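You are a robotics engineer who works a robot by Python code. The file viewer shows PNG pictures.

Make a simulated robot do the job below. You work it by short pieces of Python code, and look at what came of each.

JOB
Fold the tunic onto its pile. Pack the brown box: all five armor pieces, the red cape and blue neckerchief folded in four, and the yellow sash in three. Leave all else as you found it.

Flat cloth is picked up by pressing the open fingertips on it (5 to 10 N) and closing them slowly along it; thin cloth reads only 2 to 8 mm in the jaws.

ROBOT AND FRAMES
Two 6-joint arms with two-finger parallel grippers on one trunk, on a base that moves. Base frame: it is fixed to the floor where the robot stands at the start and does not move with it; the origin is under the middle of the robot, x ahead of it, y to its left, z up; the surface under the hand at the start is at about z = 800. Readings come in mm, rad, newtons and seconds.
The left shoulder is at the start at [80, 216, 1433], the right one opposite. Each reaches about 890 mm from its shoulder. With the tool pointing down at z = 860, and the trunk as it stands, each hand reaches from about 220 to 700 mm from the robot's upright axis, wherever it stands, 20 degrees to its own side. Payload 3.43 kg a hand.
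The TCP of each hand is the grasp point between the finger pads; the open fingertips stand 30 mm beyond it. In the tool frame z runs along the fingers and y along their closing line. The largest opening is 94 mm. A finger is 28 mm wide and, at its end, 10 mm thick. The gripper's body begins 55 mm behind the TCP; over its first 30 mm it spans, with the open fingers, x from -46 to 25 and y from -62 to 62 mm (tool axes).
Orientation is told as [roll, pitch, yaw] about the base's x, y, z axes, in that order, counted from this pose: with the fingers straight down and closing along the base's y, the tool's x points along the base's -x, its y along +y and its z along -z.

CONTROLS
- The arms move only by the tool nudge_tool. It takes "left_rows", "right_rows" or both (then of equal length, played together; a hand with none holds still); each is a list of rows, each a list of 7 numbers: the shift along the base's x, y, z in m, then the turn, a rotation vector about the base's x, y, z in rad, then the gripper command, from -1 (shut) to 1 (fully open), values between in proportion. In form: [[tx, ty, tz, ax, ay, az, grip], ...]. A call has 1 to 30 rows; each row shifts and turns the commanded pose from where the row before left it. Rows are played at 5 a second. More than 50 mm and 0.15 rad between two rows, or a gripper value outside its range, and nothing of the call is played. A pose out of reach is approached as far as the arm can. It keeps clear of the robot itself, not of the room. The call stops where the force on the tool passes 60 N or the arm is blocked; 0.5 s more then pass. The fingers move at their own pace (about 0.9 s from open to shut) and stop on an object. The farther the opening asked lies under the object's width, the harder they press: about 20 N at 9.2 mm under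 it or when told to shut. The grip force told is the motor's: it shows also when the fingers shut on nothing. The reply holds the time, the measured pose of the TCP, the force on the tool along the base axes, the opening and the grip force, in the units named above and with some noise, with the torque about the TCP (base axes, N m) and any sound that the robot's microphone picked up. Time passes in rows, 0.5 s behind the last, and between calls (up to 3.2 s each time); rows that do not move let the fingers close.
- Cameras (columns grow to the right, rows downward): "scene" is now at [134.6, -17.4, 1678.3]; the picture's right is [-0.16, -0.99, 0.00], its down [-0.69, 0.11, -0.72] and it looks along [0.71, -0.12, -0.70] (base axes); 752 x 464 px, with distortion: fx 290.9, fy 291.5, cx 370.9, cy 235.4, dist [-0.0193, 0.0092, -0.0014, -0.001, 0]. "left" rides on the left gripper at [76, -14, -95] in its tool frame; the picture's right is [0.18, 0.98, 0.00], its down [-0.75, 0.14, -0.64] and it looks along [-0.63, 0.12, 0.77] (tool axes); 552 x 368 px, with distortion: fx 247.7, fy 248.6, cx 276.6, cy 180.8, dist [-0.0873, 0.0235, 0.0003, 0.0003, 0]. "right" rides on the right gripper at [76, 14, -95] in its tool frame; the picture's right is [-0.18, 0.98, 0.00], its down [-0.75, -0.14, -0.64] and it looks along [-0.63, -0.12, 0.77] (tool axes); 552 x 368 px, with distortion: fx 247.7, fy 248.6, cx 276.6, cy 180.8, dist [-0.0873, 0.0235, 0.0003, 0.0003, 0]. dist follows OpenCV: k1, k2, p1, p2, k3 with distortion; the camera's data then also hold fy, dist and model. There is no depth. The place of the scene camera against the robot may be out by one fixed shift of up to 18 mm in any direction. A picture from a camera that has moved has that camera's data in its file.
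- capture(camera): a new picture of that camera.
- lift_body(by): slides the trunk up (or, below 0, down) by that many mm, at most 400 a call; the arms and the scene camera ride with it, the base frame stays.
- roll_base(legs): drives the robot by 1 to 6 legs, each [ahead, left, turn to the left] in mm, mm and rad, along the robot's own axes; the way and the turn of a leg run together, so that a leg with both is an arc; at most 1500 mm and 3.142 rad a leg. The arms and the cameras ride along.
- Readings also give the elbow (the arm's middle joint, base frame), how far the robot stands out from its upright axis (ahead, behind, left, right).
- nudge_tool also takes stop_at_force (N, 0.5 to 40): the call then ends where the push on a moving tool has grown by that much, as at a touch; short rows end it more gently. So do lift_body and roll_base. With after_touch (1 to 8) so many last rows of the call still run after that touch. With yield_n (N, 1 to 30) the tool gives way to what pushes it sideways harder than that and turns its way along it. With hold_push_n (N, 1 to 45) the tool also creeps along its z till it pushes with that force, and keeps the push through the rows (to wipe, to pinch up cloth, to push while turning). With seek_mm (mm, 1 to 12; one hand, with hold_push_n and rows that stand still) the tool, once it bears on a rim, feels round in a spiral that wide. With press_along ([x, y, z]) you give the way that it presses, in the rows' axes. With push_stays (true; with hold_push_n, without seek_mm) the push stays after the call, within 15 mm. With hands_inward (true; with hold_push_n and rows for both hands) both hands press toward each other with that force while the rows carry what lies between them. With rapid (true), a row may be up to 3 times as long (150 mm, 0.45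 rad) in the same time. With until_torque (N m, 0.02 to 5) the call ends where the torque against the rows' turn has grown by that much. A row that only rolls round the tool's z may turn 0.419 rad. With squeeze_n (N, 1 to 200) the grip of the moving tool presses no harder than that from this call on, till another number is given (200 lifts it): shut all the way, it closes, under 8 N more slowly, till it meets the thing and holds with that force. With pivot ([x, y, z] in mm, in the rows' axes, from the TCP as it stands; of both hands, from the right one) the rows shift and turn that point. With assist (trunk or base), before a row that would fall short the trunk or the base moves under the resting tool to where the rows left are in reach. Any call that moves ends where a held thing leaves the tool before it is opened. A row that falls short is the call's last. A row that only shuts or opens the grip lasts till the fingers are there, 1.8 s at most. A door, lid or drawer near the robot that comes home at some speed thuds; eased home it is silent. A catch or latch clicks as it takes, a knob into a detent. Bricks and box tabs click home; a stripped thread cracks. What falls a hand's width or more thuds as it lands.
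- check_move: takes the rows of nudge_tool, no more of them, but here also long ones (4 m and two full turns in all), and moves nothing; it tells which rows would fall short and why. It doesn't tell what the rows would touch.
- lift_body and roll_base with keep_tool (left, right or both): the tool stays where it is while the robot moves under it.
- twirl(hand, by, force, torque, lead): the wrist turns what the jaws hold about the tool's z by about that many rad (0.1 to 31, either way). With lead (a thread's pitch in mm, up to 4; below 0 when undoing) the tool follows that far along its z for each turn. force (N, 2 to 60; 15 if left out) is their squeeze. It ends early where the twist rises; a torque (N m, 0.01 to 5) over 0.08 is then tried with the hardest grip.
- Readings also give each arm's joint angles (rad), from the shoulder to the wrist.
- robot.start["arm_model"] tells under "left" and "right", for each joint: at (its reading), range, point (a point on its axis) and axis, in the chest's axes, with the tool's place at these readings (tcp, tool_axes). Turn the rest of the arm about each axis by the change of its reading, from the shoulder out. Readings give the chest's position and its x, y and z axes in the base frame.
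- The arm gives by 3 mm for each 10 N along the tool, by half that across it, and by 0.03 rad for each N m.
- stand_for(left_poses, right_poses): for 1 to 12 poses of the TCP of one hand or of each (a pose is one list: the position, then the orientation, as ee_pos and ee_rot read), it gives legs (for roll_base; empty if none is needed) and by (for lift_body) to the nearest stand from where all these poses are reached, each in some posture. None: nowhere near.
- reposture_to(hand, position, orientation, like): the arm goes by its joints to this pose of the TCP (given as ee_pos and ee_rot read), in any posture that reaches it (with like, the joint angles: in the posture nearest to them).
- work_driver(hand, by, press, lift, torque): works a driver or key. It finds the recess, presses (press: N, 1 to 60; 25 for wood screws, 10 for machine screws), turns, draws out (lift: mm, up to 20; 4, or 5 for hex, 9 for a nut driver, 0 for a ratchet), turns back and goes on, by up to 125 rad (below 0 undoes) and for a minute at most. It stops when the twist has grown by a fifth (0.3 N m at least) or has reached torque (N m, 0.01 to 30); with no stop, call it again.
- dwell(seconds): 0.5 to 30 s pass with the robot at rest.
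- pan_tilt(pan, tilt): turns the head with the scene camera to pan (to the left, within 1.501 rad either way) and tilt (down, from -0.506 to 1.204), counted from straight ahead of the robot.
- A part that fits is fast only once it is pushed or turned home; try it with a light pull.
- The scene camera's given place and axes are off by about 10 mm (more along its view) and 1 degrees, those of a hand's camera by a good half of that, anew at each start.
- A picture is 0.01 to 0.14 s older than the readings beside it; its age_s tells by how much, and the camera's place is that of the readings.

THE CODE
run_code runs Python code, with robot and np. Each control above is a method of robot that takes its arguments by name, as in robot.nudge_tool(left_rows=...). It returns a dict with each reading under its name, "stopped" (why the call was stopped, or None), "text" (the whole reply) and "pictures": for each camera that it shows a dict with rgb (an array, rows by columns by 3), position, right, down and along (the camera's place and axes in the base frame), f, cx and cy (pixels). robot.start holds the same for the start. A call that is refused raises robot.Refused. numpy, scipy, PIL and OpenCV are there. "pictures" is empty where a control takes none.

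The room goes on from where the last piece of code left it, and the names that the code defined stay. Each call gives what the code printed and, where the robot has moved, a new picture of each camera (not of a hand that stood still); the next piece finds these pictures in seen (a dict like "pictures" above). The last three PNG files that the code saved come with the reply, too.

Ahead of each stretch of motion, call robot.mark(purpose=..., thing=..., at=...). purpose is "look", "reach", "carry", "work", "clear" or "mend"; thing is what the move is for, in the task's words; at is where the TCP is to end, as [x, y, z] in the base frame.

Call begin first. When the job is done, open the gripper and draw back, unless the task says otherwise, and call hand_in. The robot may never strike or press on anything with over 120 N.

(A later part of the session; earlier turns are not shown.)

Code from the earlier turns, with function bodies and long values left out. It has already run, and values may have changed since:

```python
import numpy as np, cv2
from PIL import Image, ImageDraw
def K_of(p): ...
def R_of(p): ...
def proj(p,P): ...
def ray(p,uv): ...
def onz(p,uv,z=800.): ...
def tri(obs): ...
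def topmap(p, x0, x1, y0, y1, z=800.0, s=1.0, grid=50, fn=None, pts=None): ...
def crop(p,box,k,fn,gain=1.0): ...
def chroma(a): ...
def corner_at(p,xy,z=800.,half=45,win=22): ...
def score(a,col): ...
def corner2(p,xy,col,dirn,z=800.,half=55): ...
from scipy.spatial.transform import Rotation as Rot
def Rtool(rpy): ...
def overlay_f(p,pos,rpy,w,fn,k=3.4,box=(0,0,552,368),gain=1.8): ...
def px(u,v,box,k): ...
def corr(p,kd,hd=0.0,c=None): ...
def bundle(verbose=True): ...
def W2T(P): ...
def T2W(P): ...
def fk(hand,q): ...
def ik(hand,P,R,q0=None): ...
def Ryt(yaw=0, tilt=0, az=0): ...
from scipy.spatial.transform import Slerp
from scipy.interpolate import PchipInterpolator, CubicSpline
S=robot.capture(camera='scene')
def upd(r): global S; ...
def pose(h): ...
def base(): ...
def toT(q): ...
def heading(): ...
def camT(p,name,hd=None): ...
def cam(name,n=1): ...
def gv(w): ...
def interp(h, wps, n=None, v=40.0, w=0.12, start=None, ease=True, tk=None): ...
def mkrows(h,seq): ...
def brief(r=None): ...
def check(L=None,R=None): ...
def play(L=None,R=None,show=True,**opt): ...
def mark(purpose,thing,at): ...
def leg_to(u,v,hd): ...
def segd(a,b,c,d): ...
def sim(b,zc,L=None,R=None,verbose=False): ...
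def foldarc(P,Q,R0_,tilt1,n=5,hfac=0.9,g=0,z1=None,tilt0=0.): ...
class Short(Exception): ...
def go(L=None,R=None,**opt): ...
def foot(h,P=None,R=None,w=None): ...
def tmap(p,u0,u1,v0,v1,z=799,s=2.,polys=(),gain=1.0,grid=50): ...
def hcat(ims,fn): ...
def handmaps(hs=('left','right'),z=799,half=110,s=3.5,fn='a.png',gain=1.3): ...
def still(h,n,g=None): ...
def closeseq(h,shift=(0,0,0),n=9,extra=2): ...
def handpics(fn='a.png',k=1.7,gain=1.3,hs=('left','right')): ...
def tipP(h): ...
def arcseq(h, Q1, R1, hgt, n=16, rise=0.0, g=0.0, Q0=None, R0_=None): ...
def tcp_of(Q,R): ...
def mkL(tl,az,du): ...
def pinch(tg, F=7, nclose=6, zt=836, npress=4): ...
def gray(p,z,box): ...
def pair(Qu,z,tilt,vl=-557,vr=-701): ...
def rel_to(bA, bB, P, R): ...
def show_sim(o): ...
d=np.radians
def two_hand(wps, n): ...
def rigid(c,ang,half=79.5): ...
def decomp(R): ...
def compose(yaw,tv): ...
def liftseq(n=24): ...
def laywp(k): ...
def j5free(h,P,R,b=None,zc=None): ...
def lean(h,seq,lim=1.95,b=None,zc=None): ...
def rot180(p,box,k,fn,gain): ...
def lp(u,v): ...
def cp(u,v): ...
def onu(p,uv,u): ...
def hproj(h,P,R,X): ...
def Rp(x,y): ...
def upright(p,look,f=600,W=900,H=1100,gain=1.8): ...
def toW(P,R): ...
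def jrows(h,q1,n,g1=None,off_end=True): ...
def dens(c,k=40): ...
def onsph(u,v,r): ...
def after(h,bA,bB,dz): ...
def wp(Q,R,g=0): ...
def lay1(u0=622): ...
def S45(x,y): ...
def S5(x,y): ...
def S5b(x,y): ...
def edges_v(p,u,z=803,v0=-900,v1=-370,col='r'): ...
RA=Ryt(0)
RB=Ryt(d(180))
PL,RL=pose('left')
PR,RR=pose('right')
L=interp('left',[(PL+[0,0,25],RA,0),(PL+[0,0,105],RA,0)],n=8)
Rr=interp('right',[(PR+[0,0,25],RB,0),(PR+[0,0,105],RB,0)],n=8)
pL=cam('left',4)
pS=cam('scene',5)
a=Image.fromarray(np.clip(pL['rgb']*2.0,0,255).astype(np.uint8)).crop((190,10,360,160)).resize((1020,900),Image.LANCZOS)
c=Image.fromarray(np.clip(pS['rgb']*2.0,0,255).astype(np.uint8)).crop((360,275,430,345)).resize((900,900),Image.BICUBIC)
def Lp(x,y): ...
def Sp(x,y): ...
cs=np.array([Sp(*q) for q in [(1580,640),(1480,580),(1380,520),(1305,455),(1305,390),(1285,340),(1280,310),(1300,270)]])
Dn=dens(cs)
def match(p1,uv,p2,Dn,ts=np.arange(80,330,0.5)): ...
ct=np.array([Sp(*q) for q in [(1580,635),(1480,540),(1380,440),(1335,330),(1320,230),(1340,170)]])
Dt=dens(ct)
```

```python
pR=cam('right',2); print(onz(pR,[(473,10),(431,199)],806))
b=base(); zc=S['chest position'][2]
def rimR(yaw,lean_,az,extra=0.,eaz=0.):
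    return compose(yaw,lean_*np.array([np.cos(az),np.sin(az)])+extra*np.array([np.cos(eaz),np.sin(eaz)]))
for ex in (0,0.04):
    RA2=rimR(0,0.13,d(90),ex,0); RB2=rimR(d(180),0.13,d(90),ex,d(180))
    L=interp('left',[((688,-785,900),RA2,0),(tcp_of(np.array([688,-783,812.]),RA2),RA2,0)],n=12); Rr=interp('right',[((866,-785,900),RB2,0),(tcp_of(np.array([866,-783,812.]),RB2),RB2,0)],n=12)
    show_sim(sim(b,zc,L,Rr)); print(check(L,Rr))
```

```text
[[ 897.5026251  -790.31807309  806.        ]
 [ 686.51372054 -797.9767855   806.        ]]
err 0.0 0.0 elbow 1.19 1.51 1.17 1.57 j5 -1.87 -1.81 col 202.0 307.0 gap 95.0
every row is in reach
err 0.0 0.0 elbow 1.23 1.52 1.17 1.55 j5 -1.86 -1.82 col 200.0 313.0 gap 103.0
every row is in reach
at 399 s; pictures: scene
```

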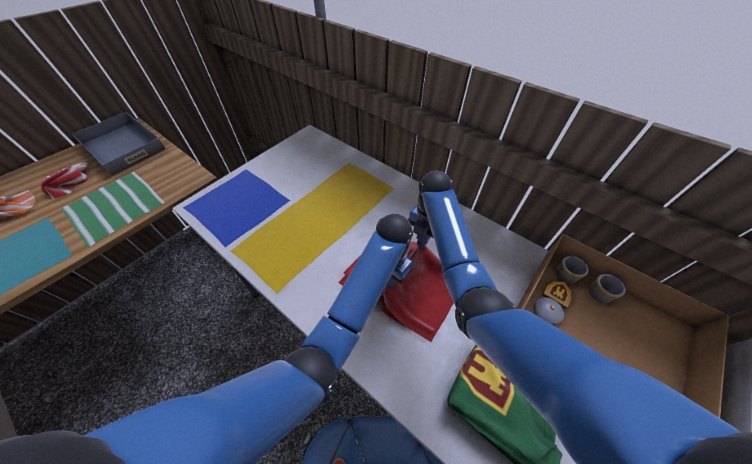

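```python
PL,RL=pose('left'); PR,RR=pose('right')
L=interp('left',[((696,-618,895),RA,0),((696,-604,852),RA,0)],n=7); Rr=interp('right',[((866,-612,895),RB,0),((868,-598,852),RB,0)],n=7)
L+=[(L[-1][0],RA,g) for g in (12,24,30,30)]; Rr+=[(Rr[-1][0],RB,g) for g in (12,24,30,30)]
mark('mend','red cape',Rr[-1][0])
go(L,Rr,show=False)
RA2=rimR(0,0.13,d(90)); RB2=rimR(d(180),0.13,d(90))
L=interp('left',[((696,-606,900),RA,34),((694,-690,930),RA,46),((690,-785,905),RA2,46)],n=12)
Rr=interp('right',[((868,-600,900),RB,34),((872,-684,930),RB,46),((878,-778,905),RB2,46)],n=12)
mark('reach','red cape',Rr[-1][0])
r=go(L,Rr)
handmaps(half=130,s=3.2,gain=1.4,z=803)
pS=cam('scene',2); crop(pS,(290,170,520,380),4.5,'b.png',1.6)
```

```text
t=410.5 stopped=None base=[292.27, -932.953, 0.694] chest z=1404.8
 left: P=[690.0, -785.2, 904.7] z=[-0.01, 0.13, -0.99] y=[-0.0, 0.99, 0.13] F=[0.3, 0.2, 0.3] w=46.2 gf=0.0 q=[-0.895, 0.379, 0.0, 1.391, -0.131, -1.799, 0.178]
 right: P=[877.5, -778.3, 904.9] z=[0.0, 0.13, -0.99] y=[-0.0, -0.99, -0.13] F=[0.5, 1.6, 0.4] w=45.6 gf=0.0 q=[0.138, 0.288, 0.0, 1.525, 0.113, -1.74, -2.564]
 left joints allow a turn about the tool's z of: [3.142, -2.793] | right joints allow a turn about the tool's z of: [5.585, -0.349]
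at 411 s; pictures: scene, right, left, a.png, b.png
```

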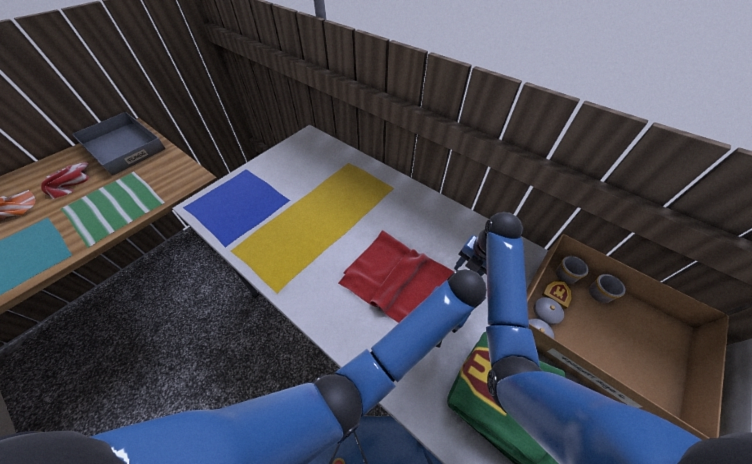

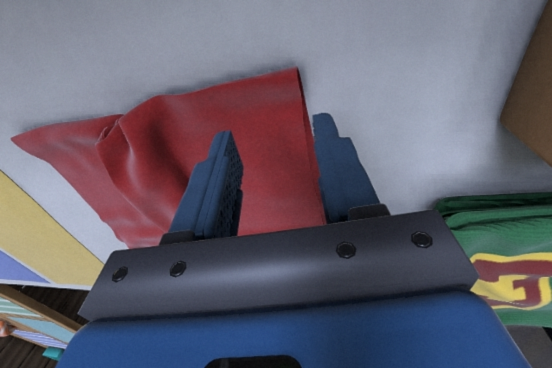

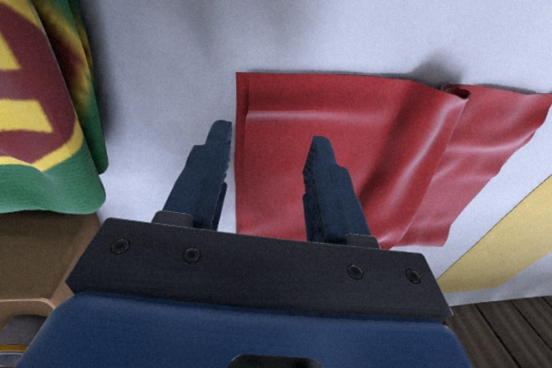

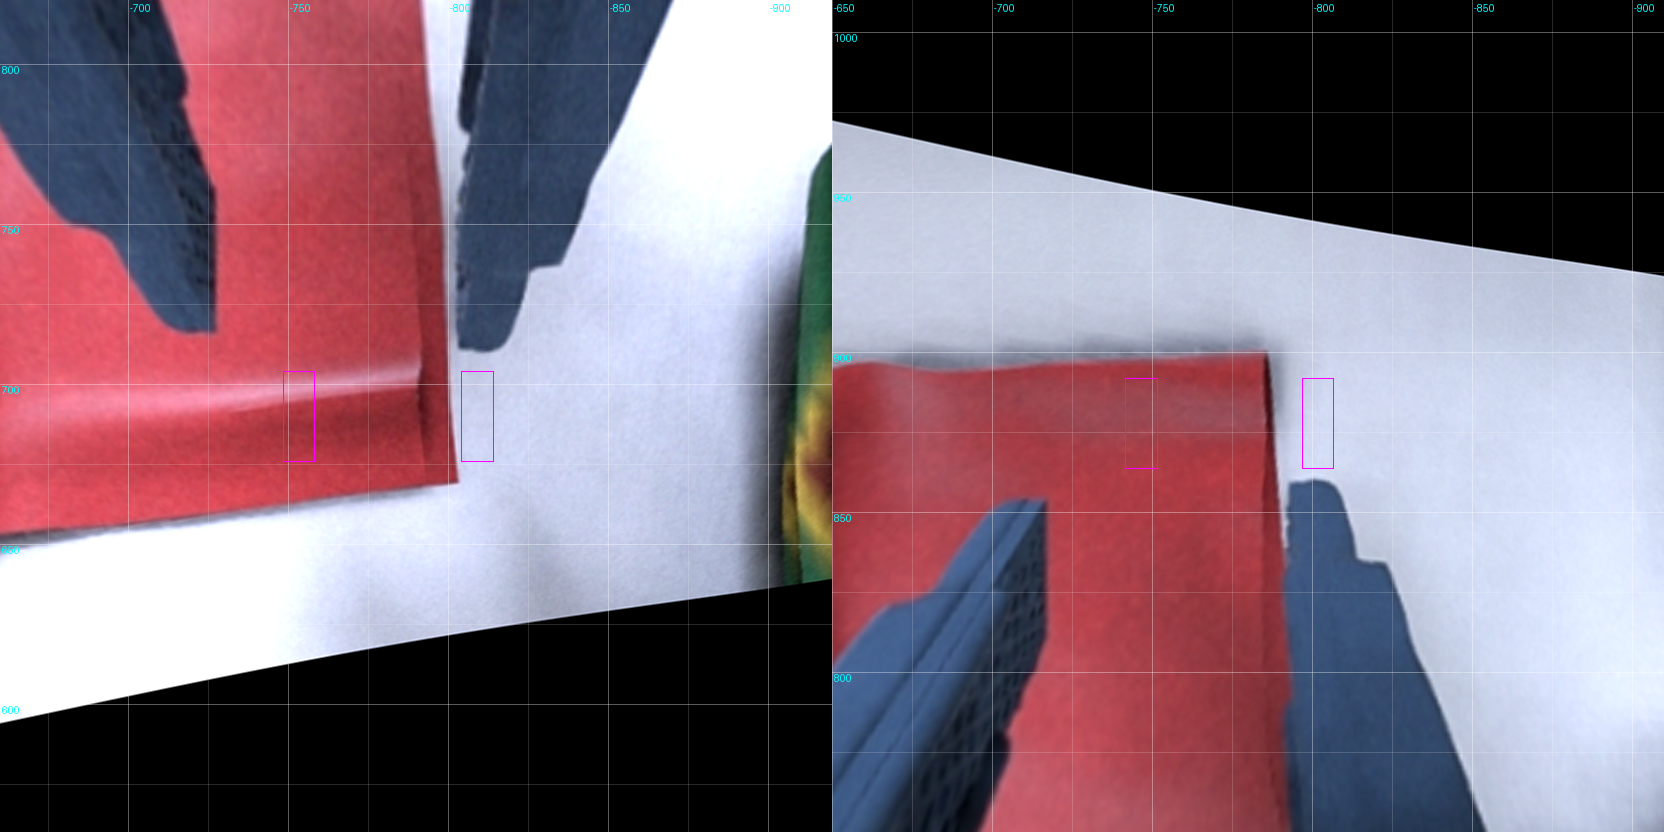

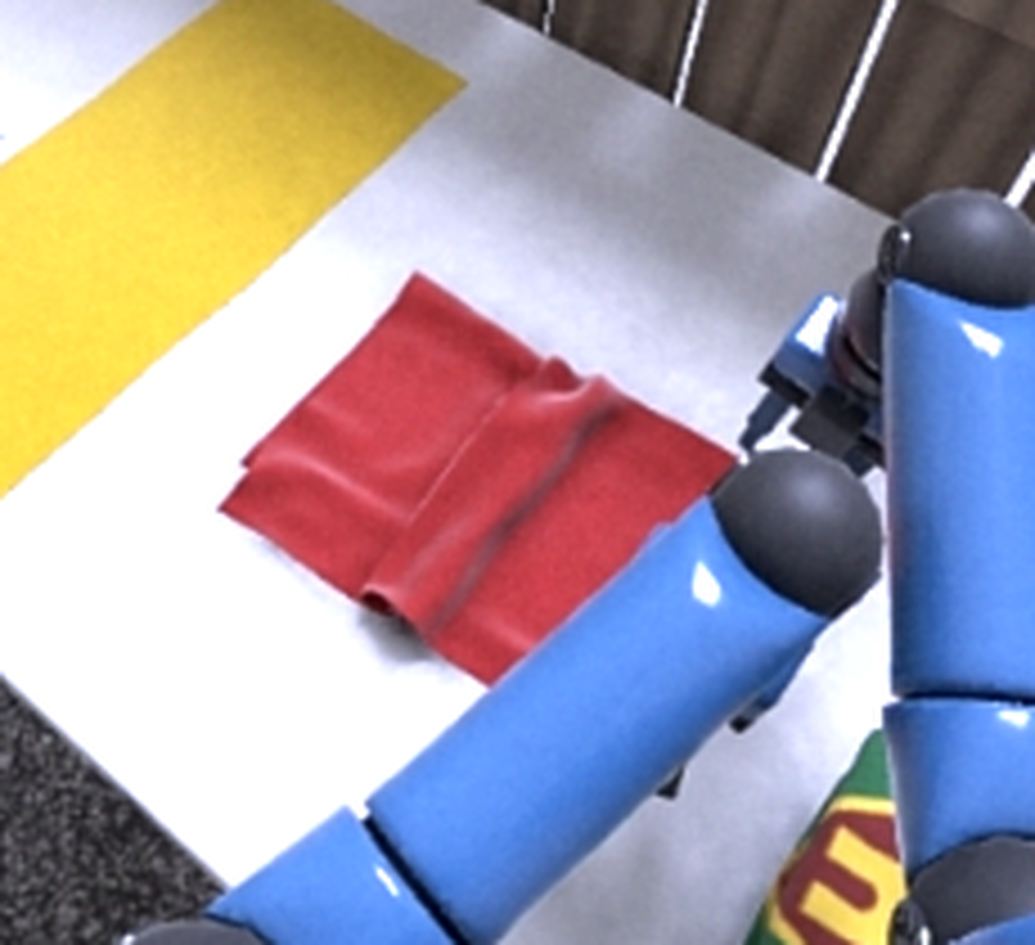

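```python
def pinch2(tg,F=7,nclose=8,zt=835,nd=6,show=True):
    # tg: hand -> (xy of the pinch point, R, width, shift)
    A={h:interp(h,[(tcp_of(np.r_[t[0],zt+14-22],t[1]),t[1],t[2]),(tcp_of(np.r_[t[0],zt-22],t[1]),t[1],t[2])],n=nd,tk=[0,0.62,1]) for h,t in tg.items()}
    r=go(A.get('left'),A.get('right'),show=False)
    if r['stopped']: brief(r); return r
    for k in range(2):
        A={h:still(h,3) for h in tg}; r=play(A.get('left'),A.get('right'),hold_push_n=F,show=False)
        print('pressed',{h:(round(float(pose(h)[0][2]),1),S[h+'_contact_force'][2]) for h in tg})
        if all(S[h+'_contact_force'][2]>F-3.5 for h in tg): break
    A={h:closeseq(h,np.r_[t[3],0],n=nclose,extra=2) for h,t in tg.items()}
    return play(A.get('left'),A.get('right'),hold_push_n=F,show=show)
RA2=rimR(d(4),0.02,d(90)); RB2=rimR(d(184),0.0,d(90))
mark('reach','red cape',(878,-759,832))
r=pinch2({'left':((688,-772.5),RA2,44,(0,7)),'right':((878,-759),RB2,44,(0,7))},F=8,nd=8)
handpics(gain=1.5)
```

```text
pressed {'left': (832.2, 8.6), 'right': (832.2, 9.4)}
t=422.4 stopped=None base=[292.17, -932.959, 0.694] chest z=1404.9
 left: P=[688.6, -766.2, 832.3] z=[0.01, 0.02, -1.0] y=[-0.07, 1.0, 0.02] F=[0.3, -1.1, 8.5] w=7.8 gf=5.3 q=[-0.81, 0.354, 0.0, 1.203, -0.017, -1.555, 0.187]
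 right: P=[878.6, -752.6, 832.4] z=[0.0, 0.0, -1.0] y=[0.07, -1.0, -0.0] F=[2.5, 2.0, 8.2] w=8.2 gf=4.6 q=[0.047, 0.389, 0.0, 1.15, 0.002, -1.538, -2.564]
 left joints allow a turn about the tool's z of: [3.142, -2.793] | right joints allow a turn about the tool's z of: [5.585, -0.349]
at 422 s; pictures: scene, right, left, a.png
```

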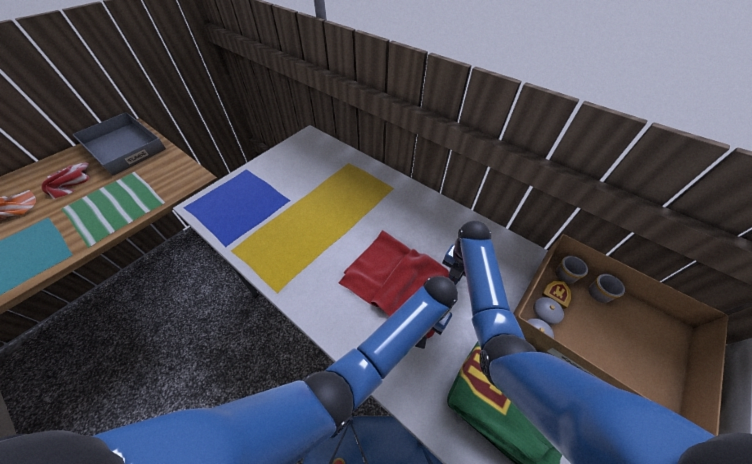

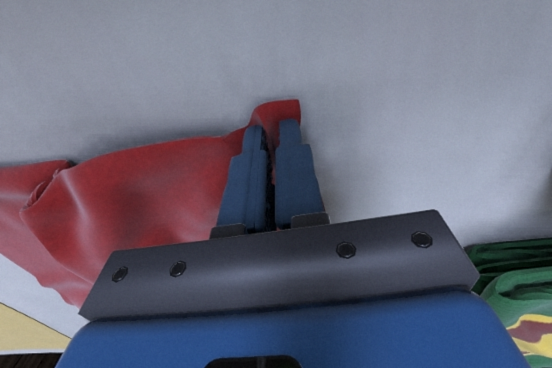

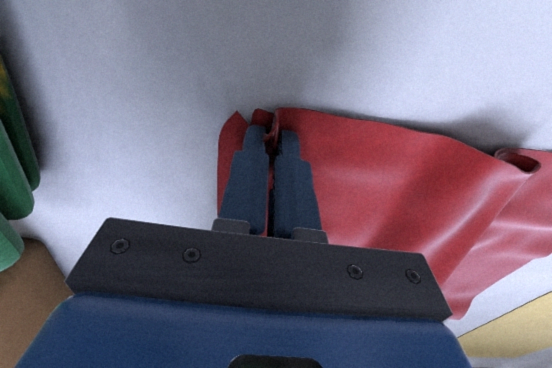

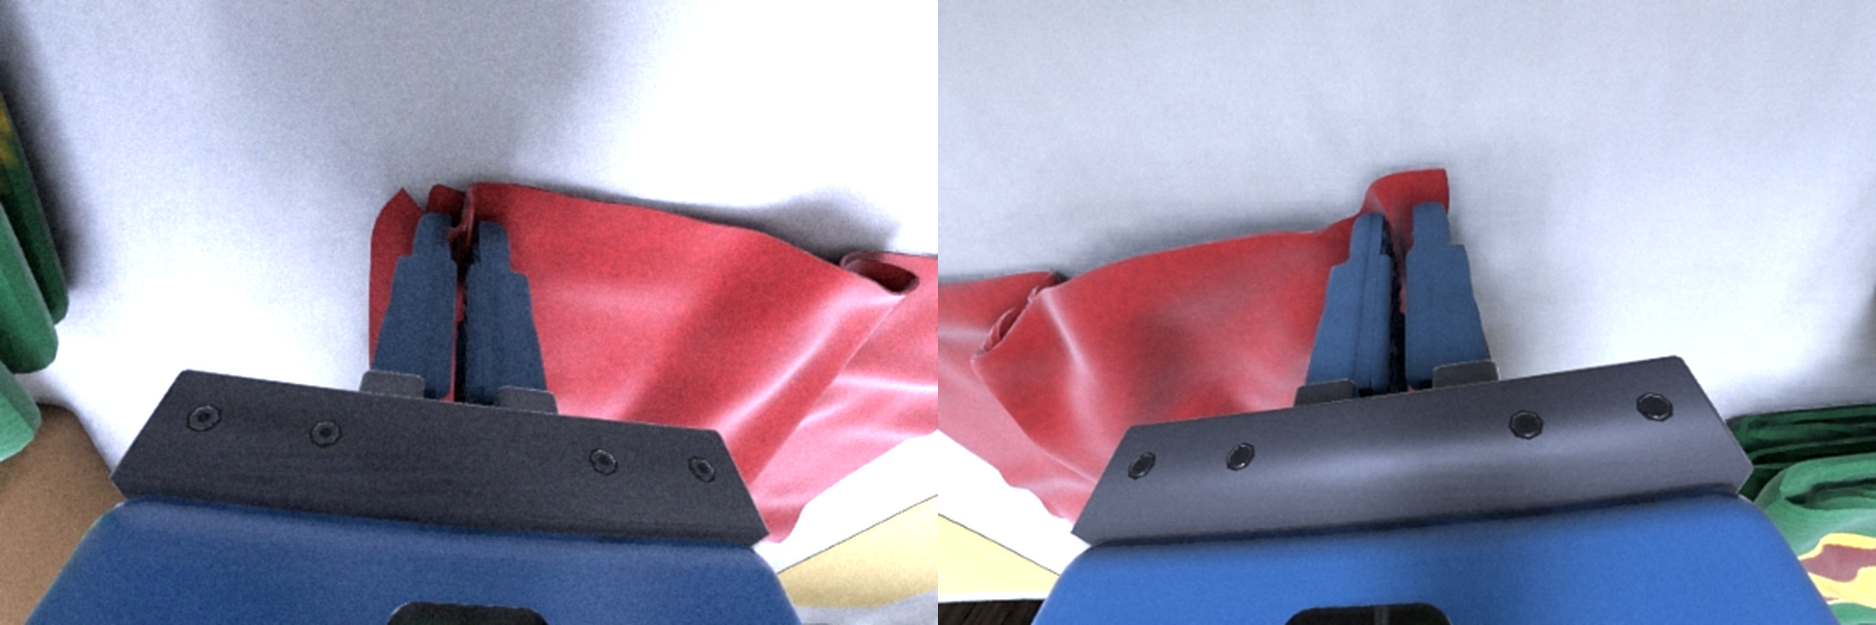

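```python
pa=cam('left',3)
PL,RL=pose('left'); PR,RR=pose('right')
L=[(PL+[0,0,z],RL,0) for z in (1.5,3,4.5,7)]; Rr=[(PR+[0,0,z],RR,0) for z in (1.5,3,4.5,7)]
L+=interp('left',[(PL+[0,25,65],RL,0)],n=6,start=L[-1]); Rr+=interp('right',[(PR+[0,25,65],RR,0)],n=6,start=Rr[-1])
mark('work','red cape',Rr[-1][0])
r=go(L,Rr)
pL=cam('left',3); pR=cam('right',3)
f=lambda p,g: Image.fromarray(np.clip(p['rgb']*g,0,255).astype(np.uint8)).crop((190,30,360,180)).resize((680,600),Image.LANCZOS)
hcat([f(pa,1.8),f(pL,1.8),f(pR,1.8)],'a.png')
```

```text
t=424.7 stopped=None base=[292.17, -932.959, 0.694] chest z=1404.8
 left: P=[688.8, -740.1, 893.4] z=[0.0, 0.02, -1.0] y=[-0.07, 1.0, 0.02] F=[-0.6, 0.0, -1.7] w=2.7 gf=19.7 q=[-0.756, 0.34, 0.0, 1.417, -0.017, -1.758, 0.131]
 right: P=[879.0, -727.0, 892.5] z=[-0.0, 0.0, -1.0] y=[0.07, -1.0, -0.0] F=[1.8, 2.6, -0.6] w=2.4 gf=18.9 q=[0.009, 0.426, 0.0, 1.286, 0.003, -1.71, -2.524]
 left joints allow a turn about the tool's z of: [3.142, -2.793] | right joints allow a turn about the tool's z of: [5.411, -0.349]
at 425 s; pictures: scene, right, left
```

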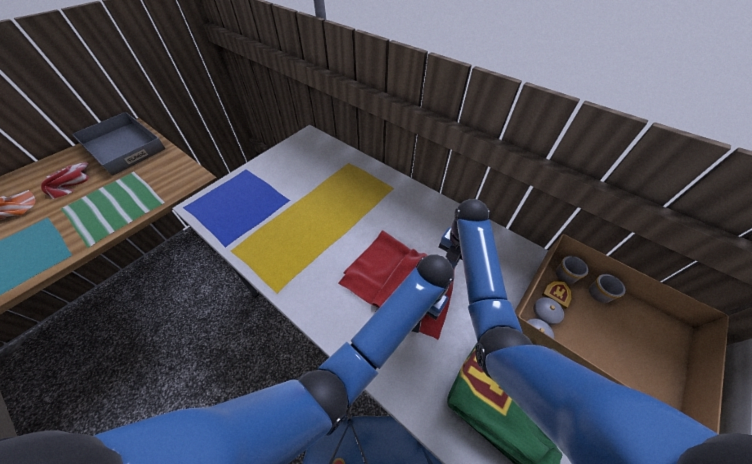

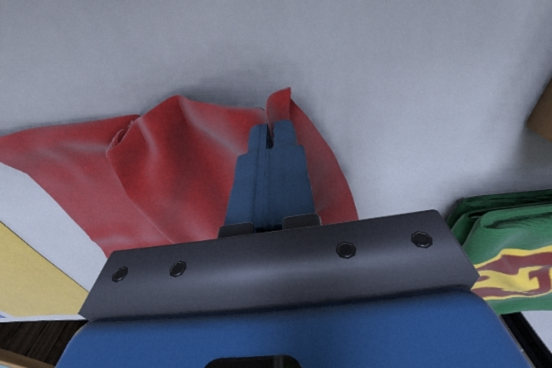

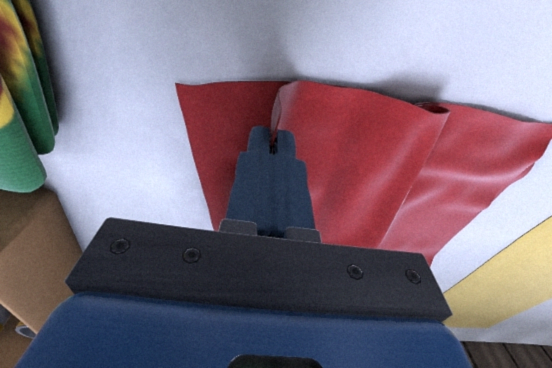

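```python
print(onz(pL,[(176,83)],802))
L=interp('left',[((689,-752,858),RL,0),((689,-760,838),RL,0)],n=6); Rr=interp('right',[((879,-745,858),RR,0),((879,-752,836),RR,0)],n=6)
P0=L[-1][0]
L+=[(P0+np.array([0,-12,2.])*(i+1)/4,RL,52*(i+1)/4) for i in range(4)]+[(P0+[0,-12,2],RL,52)]*2
mark('mend','red cape',L[-1][0])
r=go(L,Rr)
pL=cam('left',3); crop(pL,(150,50,400,200),5,'b.png',1.7)
handmaps(hs=('left',),half=70,s=6,gain=1.6,z=802)
```

```text
[[ 686.87818408 -812.50600792  802.        ]]
t=427.9 stopped=None base=[292.27, -932.953, 0.694] chest z=1404.8
 left: P=[688.7, -771.4, 839.5] z=[0.01, 0.02, -1.0] y=[-0.07, 1.0, 0.02] F=[-0.6, 0.2, -1.1] w=52.0 gf=0.0 q=[-0.824, 0.351, 0.0, 1.234, -0.024, -1.581, 0.202]
 right: P=[878.9, -752.0, 836.9] z=[-0.0, 0.0, -1.0] y=[0.07, -1.0, -0.0] F=[-0.3, 1.8, 2.7] w=2.4 gf=19.0 q=[0.047, 0.384, 0.0, 1.175, 0.003, -1.557, -2.564]
 left joints allow a turn about the tool's z of: [3.142, -2.793] | right joints allow a turn about the tool's z of: [5.585, -0.349]
at 428 s; pictures: scene, right, left, b.png, a.png
```

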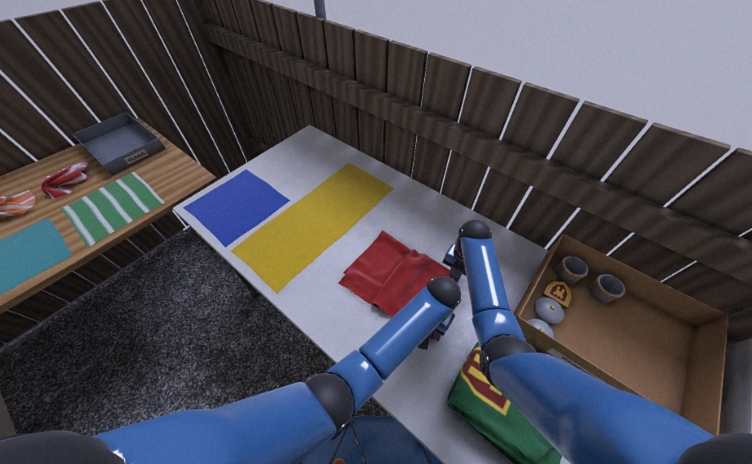

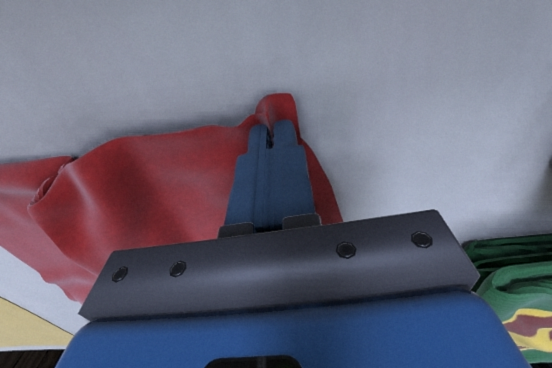

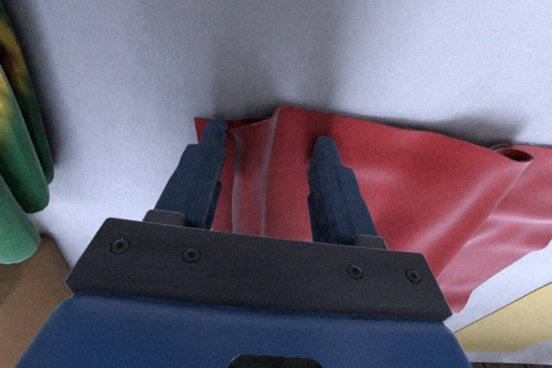

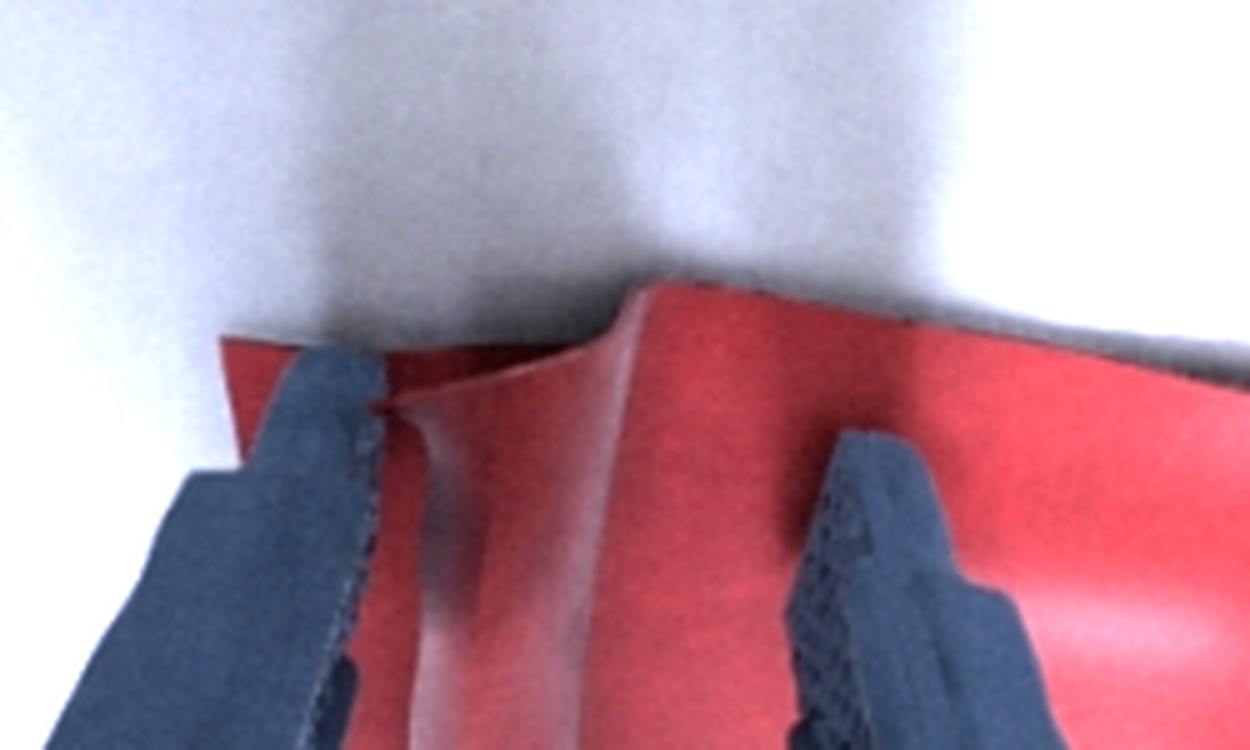

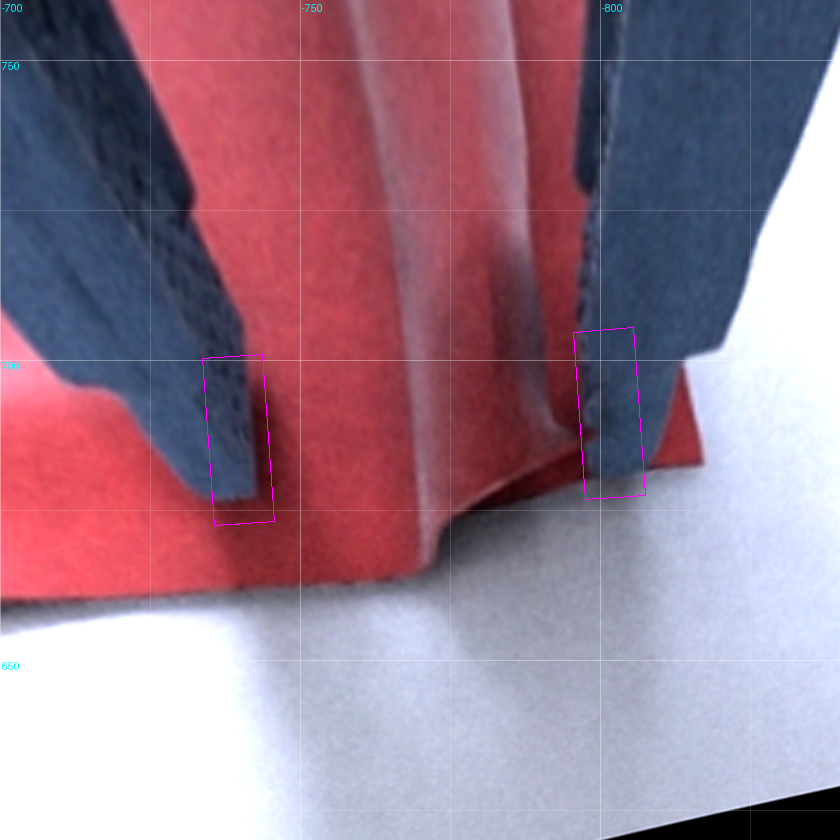

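```python
RA3=rimR(d(8),0.035,d(98))
L=interp('left',[(tcp_of(np.array([695,-774,817.]),RA3),RA3,58),(tcp_of(np.array([695,-774.5,813.]),RA3),RA3,58)],n=5)
mark('mend','red cape',L[-1][0])
go(L,None,show=False)
r=play(still('left',3),None,hold_push_n=9,show=False); print(pose('left')[0],S['left_contact_force'])
pa=cam('left',2)
r=play(closeseq('left',(-2.5,18,0),n=12,extra=2),None,hold_push_n=9)
pL=cam('left',3)
f=lambda p,g: Image.fromarray(np.clip(p['rgb']*g,0,255).astype(np.uint8)).crop((180,60,360,190)).resize((900,650),Image.LANCZOS)
hcat([f(pa,1.9),f(pL,1.9)],'a.png')
```

```text
[ 695.435137   -775.19385332  832.3       ] [-2.5, 2.0, 9.6]
t=433.5 stopped=None base=[292.276, -933.053, 0.694] chest z=1404.8
 left: P=[694.9, -758.9, 832.1] z=[0.0, 0.02, -1.0] y=[-0.14, 0.99, 0.02] F=[1.2, -3.2, 9.1] w=5.1 gf=2.4 q=[-0.796, 0.374, 0.0, 1.175, -0.024, -1.55, 0.244]
 right: P=[878.5, -752.4, 837.1] z=[-0.0, 0.0, -1.0] y=[0.07, -1.0, -0.0] F=[2.1, 3.9, 1.8] w=2.4 gf=19.3 q=[0.047, 0.384, 0.0, 1.173, 0.003, -1.557, -2.564]
 left joints allow a turn about the tool's z of: [3.142, -2.618]
at 434 s; pictures: scene, left, a.png
```

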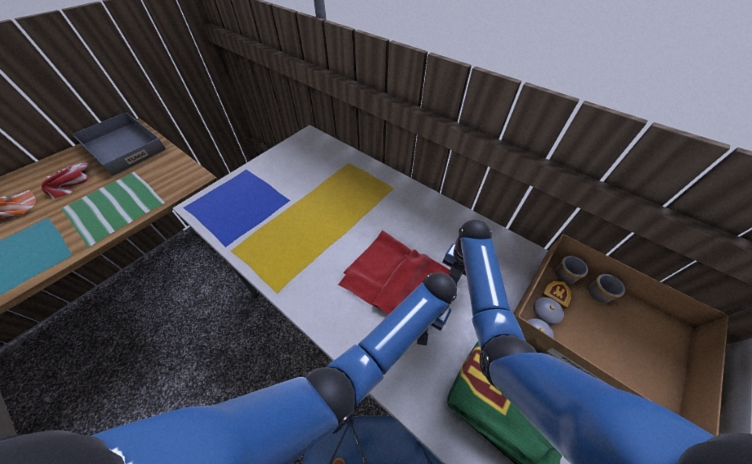

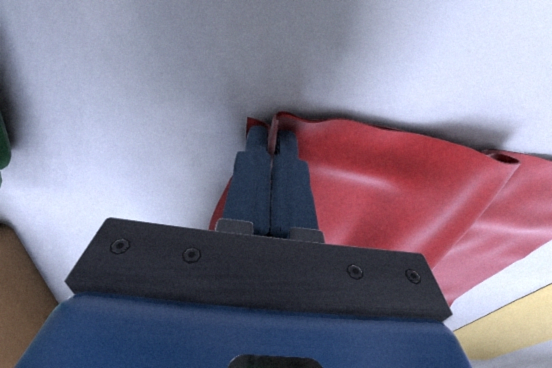

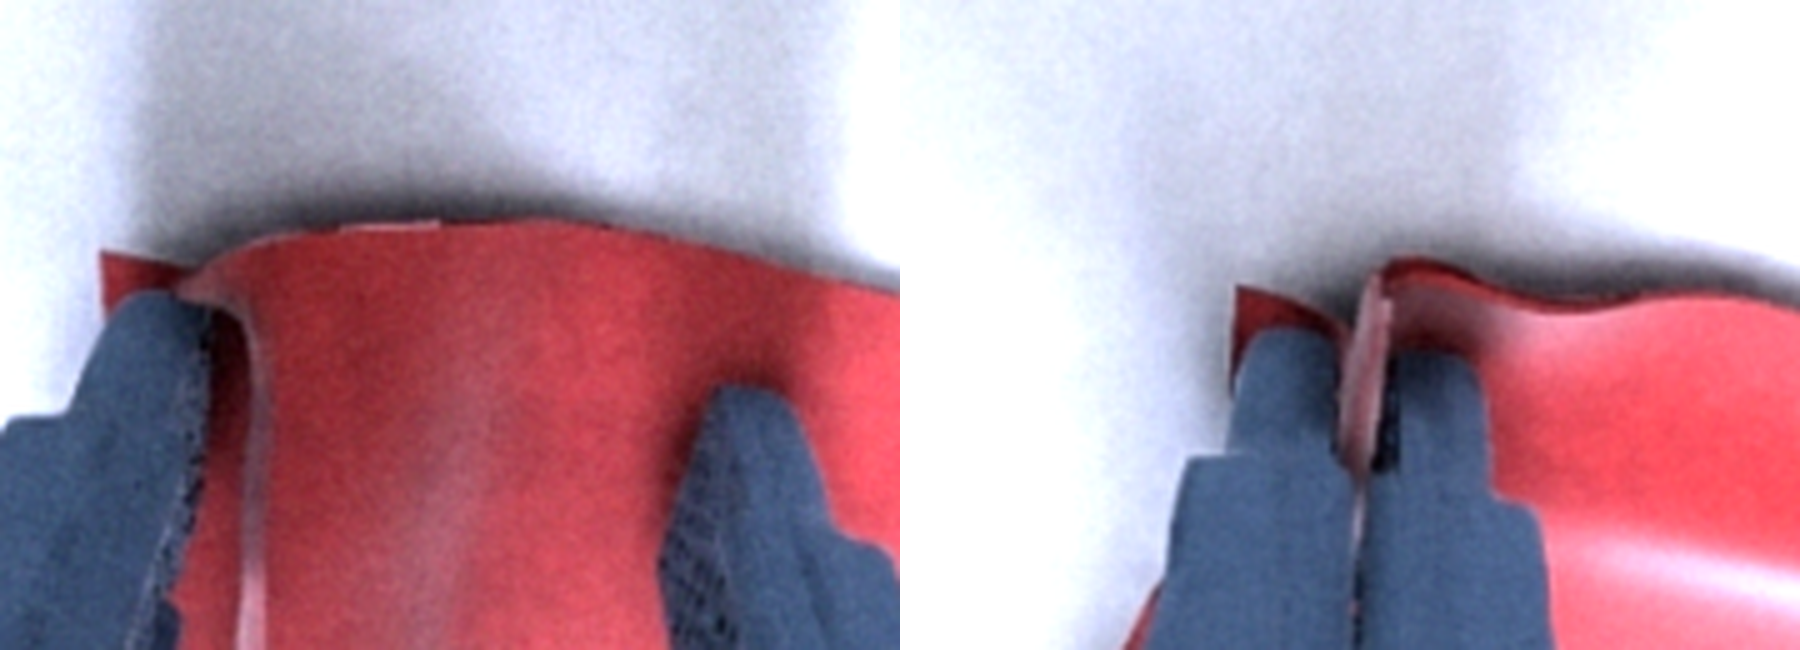

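```python
PL,RL=pose('left'); PR,RR=pose('right')
L=[(PL+[0,0,z],RL,0) for z in (1.5,3,4.5,7)]; Rr=[(PR+[0,0,z],RR,0) for z in (0,0,1,3)]
L+=interp('left',[(PL+[0,20,85],RL,0)],n=6,start=L[-1]); Rr+=interp('right',[(PR+[0,14,95],RR,0)],n=6,start=Rr[-1])
mark('work','red cape',Rr[-1][0])
r=go(L,Rr)
handpics(gain=1.6)
```

```text
t=436.0 stopped=None base=[292.27, -932.953, 0.694] chest z=1404.8
 left: P=[692.5, -737.1, 911.8] z=[0.0, 0.03, -1.0] y=[-0.14, 0.99, 0.03] F=[0.4, -0.3, -0.9] w=4.8 gf=2.4 q=[-0.754, 0.358, 0.0, 1.449, -0.028, -1.81, 0.195]
 right: P=[879.2, -738.0, 931.5] z=[-0.0, 0.0, -1.0] y=[0.07, -1.0, -0.0] F=[0.8, 0.8, -1.6] w=2.4 gf=19.1 q=[0.026, 0.415, 0.0, 1.424, 0.005, -1.838, -2.541]
 left joints allow a turn about the tool's z of: [3.142, -2.793] | right joints allow a turn about the tool's z of: [5.411, -0.349]
at 436 s; pictures: scene, right, left, a.png
```

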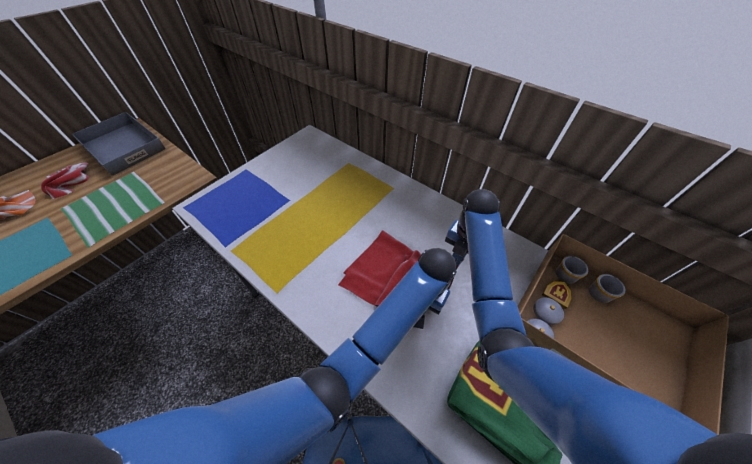

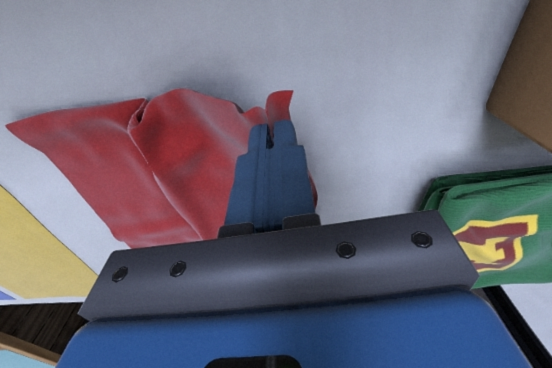

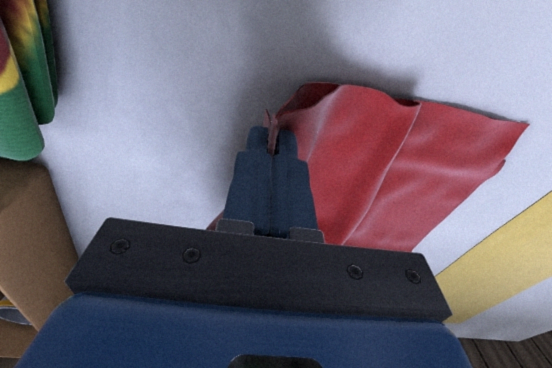

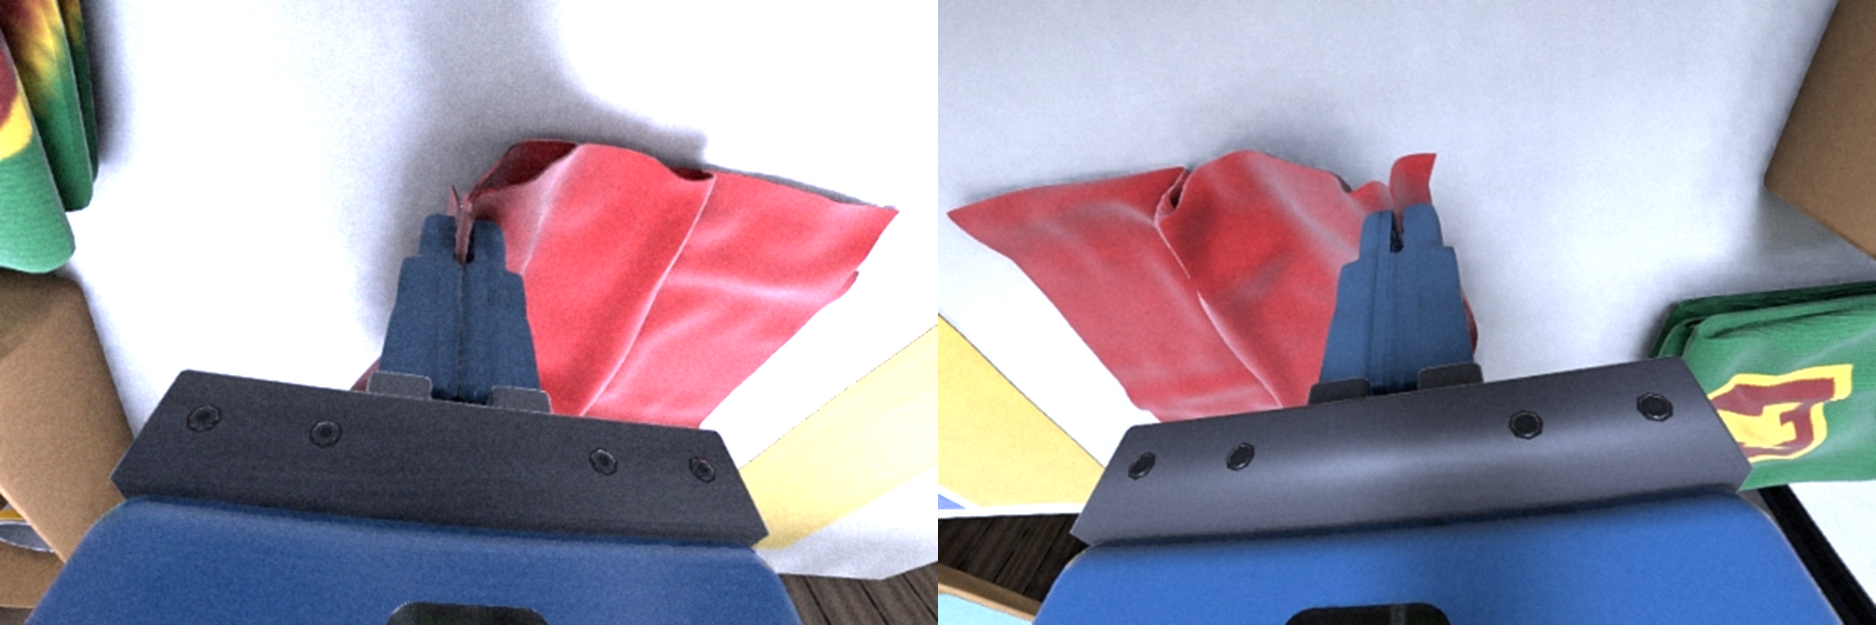

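```python
bA=base(); bX=np.array([296,-995,d(-12)]); zcX=1375
def pair(u,vc,z,tilt,half=93.,az=0.,azr=None):
    return wp((u,vc+half,z),Ryt(d(-90),tilt,az)),wp((u,vc-half,z),Ryt(d(90),tilt,az if azr is None else azr))
vc=-1217
path=[pair(905,vc,1335,1.2,az=d(-20)),pair(868,vc,1225,0.92,az=d(-20)),pair(905,vc,1180,0.85,az=d(-20)),pair(1085,vc,1000,0.85,az=d(-18)),pair(1000,vc,930,0.55,az=d(-18)),pair(905,vc,825,0.05,az=d(-18))]
o=sim(bX,zcX,[p[0] for p in path],[p[1] for p in path]); print(np.array(o))
hl=rel_to(bA,bX,*path[0][0][:2]); hr=rel_to(bA,bX,*path[0][1][:2]); print(hl[0],hr[0])
```

```text
[[  0.     2.17  -1.69 321.     0.     2.19  -1.7  378.   176.  ]
 [  0.     2.18  -1.84 289.     0.     2.22  -1.85 349.   178.  ]
 [  0.     2.03  -1.75 298.     0.     2.05  -1.75 348.   179.  ]
 [  0.     1.13  -0.97 355.     0.     0.98  -0.92 393.   181.  ]
 [  0.     1.2   -1.25 328.     0.     1.14  -1.22 370.   184.  ]
 [  0.     0.78  -1.43 342.     0.     0.8   -1.43 392.   184.  ]]
[ 753.07749232 -545.24146708 1342.9718706 ] [ 899.1731092  -660.35910573 1342.9718706 ]
at 436 s; pictures: none, as the robot has not moved
```

```python
zc=S['chest position'][2]
path0=pair(905,vc,1345,1.1,az=d(-20))
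hl=rel_to(bA,bX,*path0[0][:2]); hr=rel_to(bA,bX,*path0[1][:2])
QLe=hl[0]+22*hl[1][:,2]; QRe=hr[0]+22*hr[1][:,2]
QL0=tipP('left'); QR0=tipP('right'); RL0=pose('left')[1]; RR0=pose('right')[1]
n=22; sp=np.ones(n); sp[0]=.5; sp[1]=.85; sp[-1]=.4; sp[-2]=.75; ss=np.clip(np.cumsum(sp)/sp.sum(),0,1)
c0=(QL0+QR0)/2; c1=(QLe+QRe)/2; a0=np.arctan2(*(QL0-QR0)[1::-1])%(2*np.pi); a1=np.arctan2(*(QLe-QRe)[1::-1]); print(np.degrees([a0,a1]),c0,c1,np.linalg.norm(QL0-QR0))
C=PchipInterpolator([0,0.45,1],np.array([c0,[800,-625,1075],c1]))(ss)
sl=Slerp([0,1],Rot.from_matrix([RL0,hl[1]])); sr=Slerp([0,1],Rot.from_matrix([RR0,hr[1]]))
L=[];Rr=[]
for s,c in zip(ss,C):
    a=a0+(a1-a0)*min(1,s*1.15); e=np.array([np.cos(a),np.sin(a),0])*93; dzz=(QL0[2]-QR0[2])/2*max(0,1-3*s)
    L.append(wp(c+e+[0,0,dzz],sl([s]).as_matrix()[0])); Rr.append(wp(c-e-[0,0,dzz],sr([s]).as_matrix()[0]))
show_sim(sim(bA,zc,L,Rr))
mark('work','red cape',Rr[-1][0])
r=go(L,Rr)
handpics(gain=1.7)
pS=cam('scene',2); crop(pS,(290,70,530,330),4,'b.png',1.7)
```

```text
[179.54991694 141.76327098] [ 785.86718575 -737.20949015  899.65447118] [ 843.55915433 -592.00630527 1345.        ] 187.6824829480196
err 0.0 0.0 elbow 1.5 2.14 1.46 2.16 j5 -1.92 -1.84 col 225.0 331.0 gap 117.0
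t=440.8 stopped=None base=[292.17, -932.959, 0.694] chest z=1404.8
 left: P=[755.0, -544.5, 1355.1] z=[0.75, 0.47, -0.45] y=[0.18, 0.51, 0.84] F=[1.6, 2.8, -3.0] w=4.8 gf=2.5 q=[-0.51, 0.712, 0.0, 2.136, -0.342, -1.766, -1.115]
 right: P=[899.7, -659.3, 1354.3] z=[0.76, 0.46, -0.45] y=[-0.18, -0.52, -0.83] F=[-0.4, 0.9, -1.6] w=2.4 gf=18.9 q=[-0.161, 0.705, 0.0, 2.157, -0.276, -1.775, -1.847]
 left joints allow a turn about the tool's z of: [1.745, -4.014] | right joints allow a turn about the tool's z of: [4.712, -1.047]
at 441 s; pictures: scene, right, left, a.png, b.png
```

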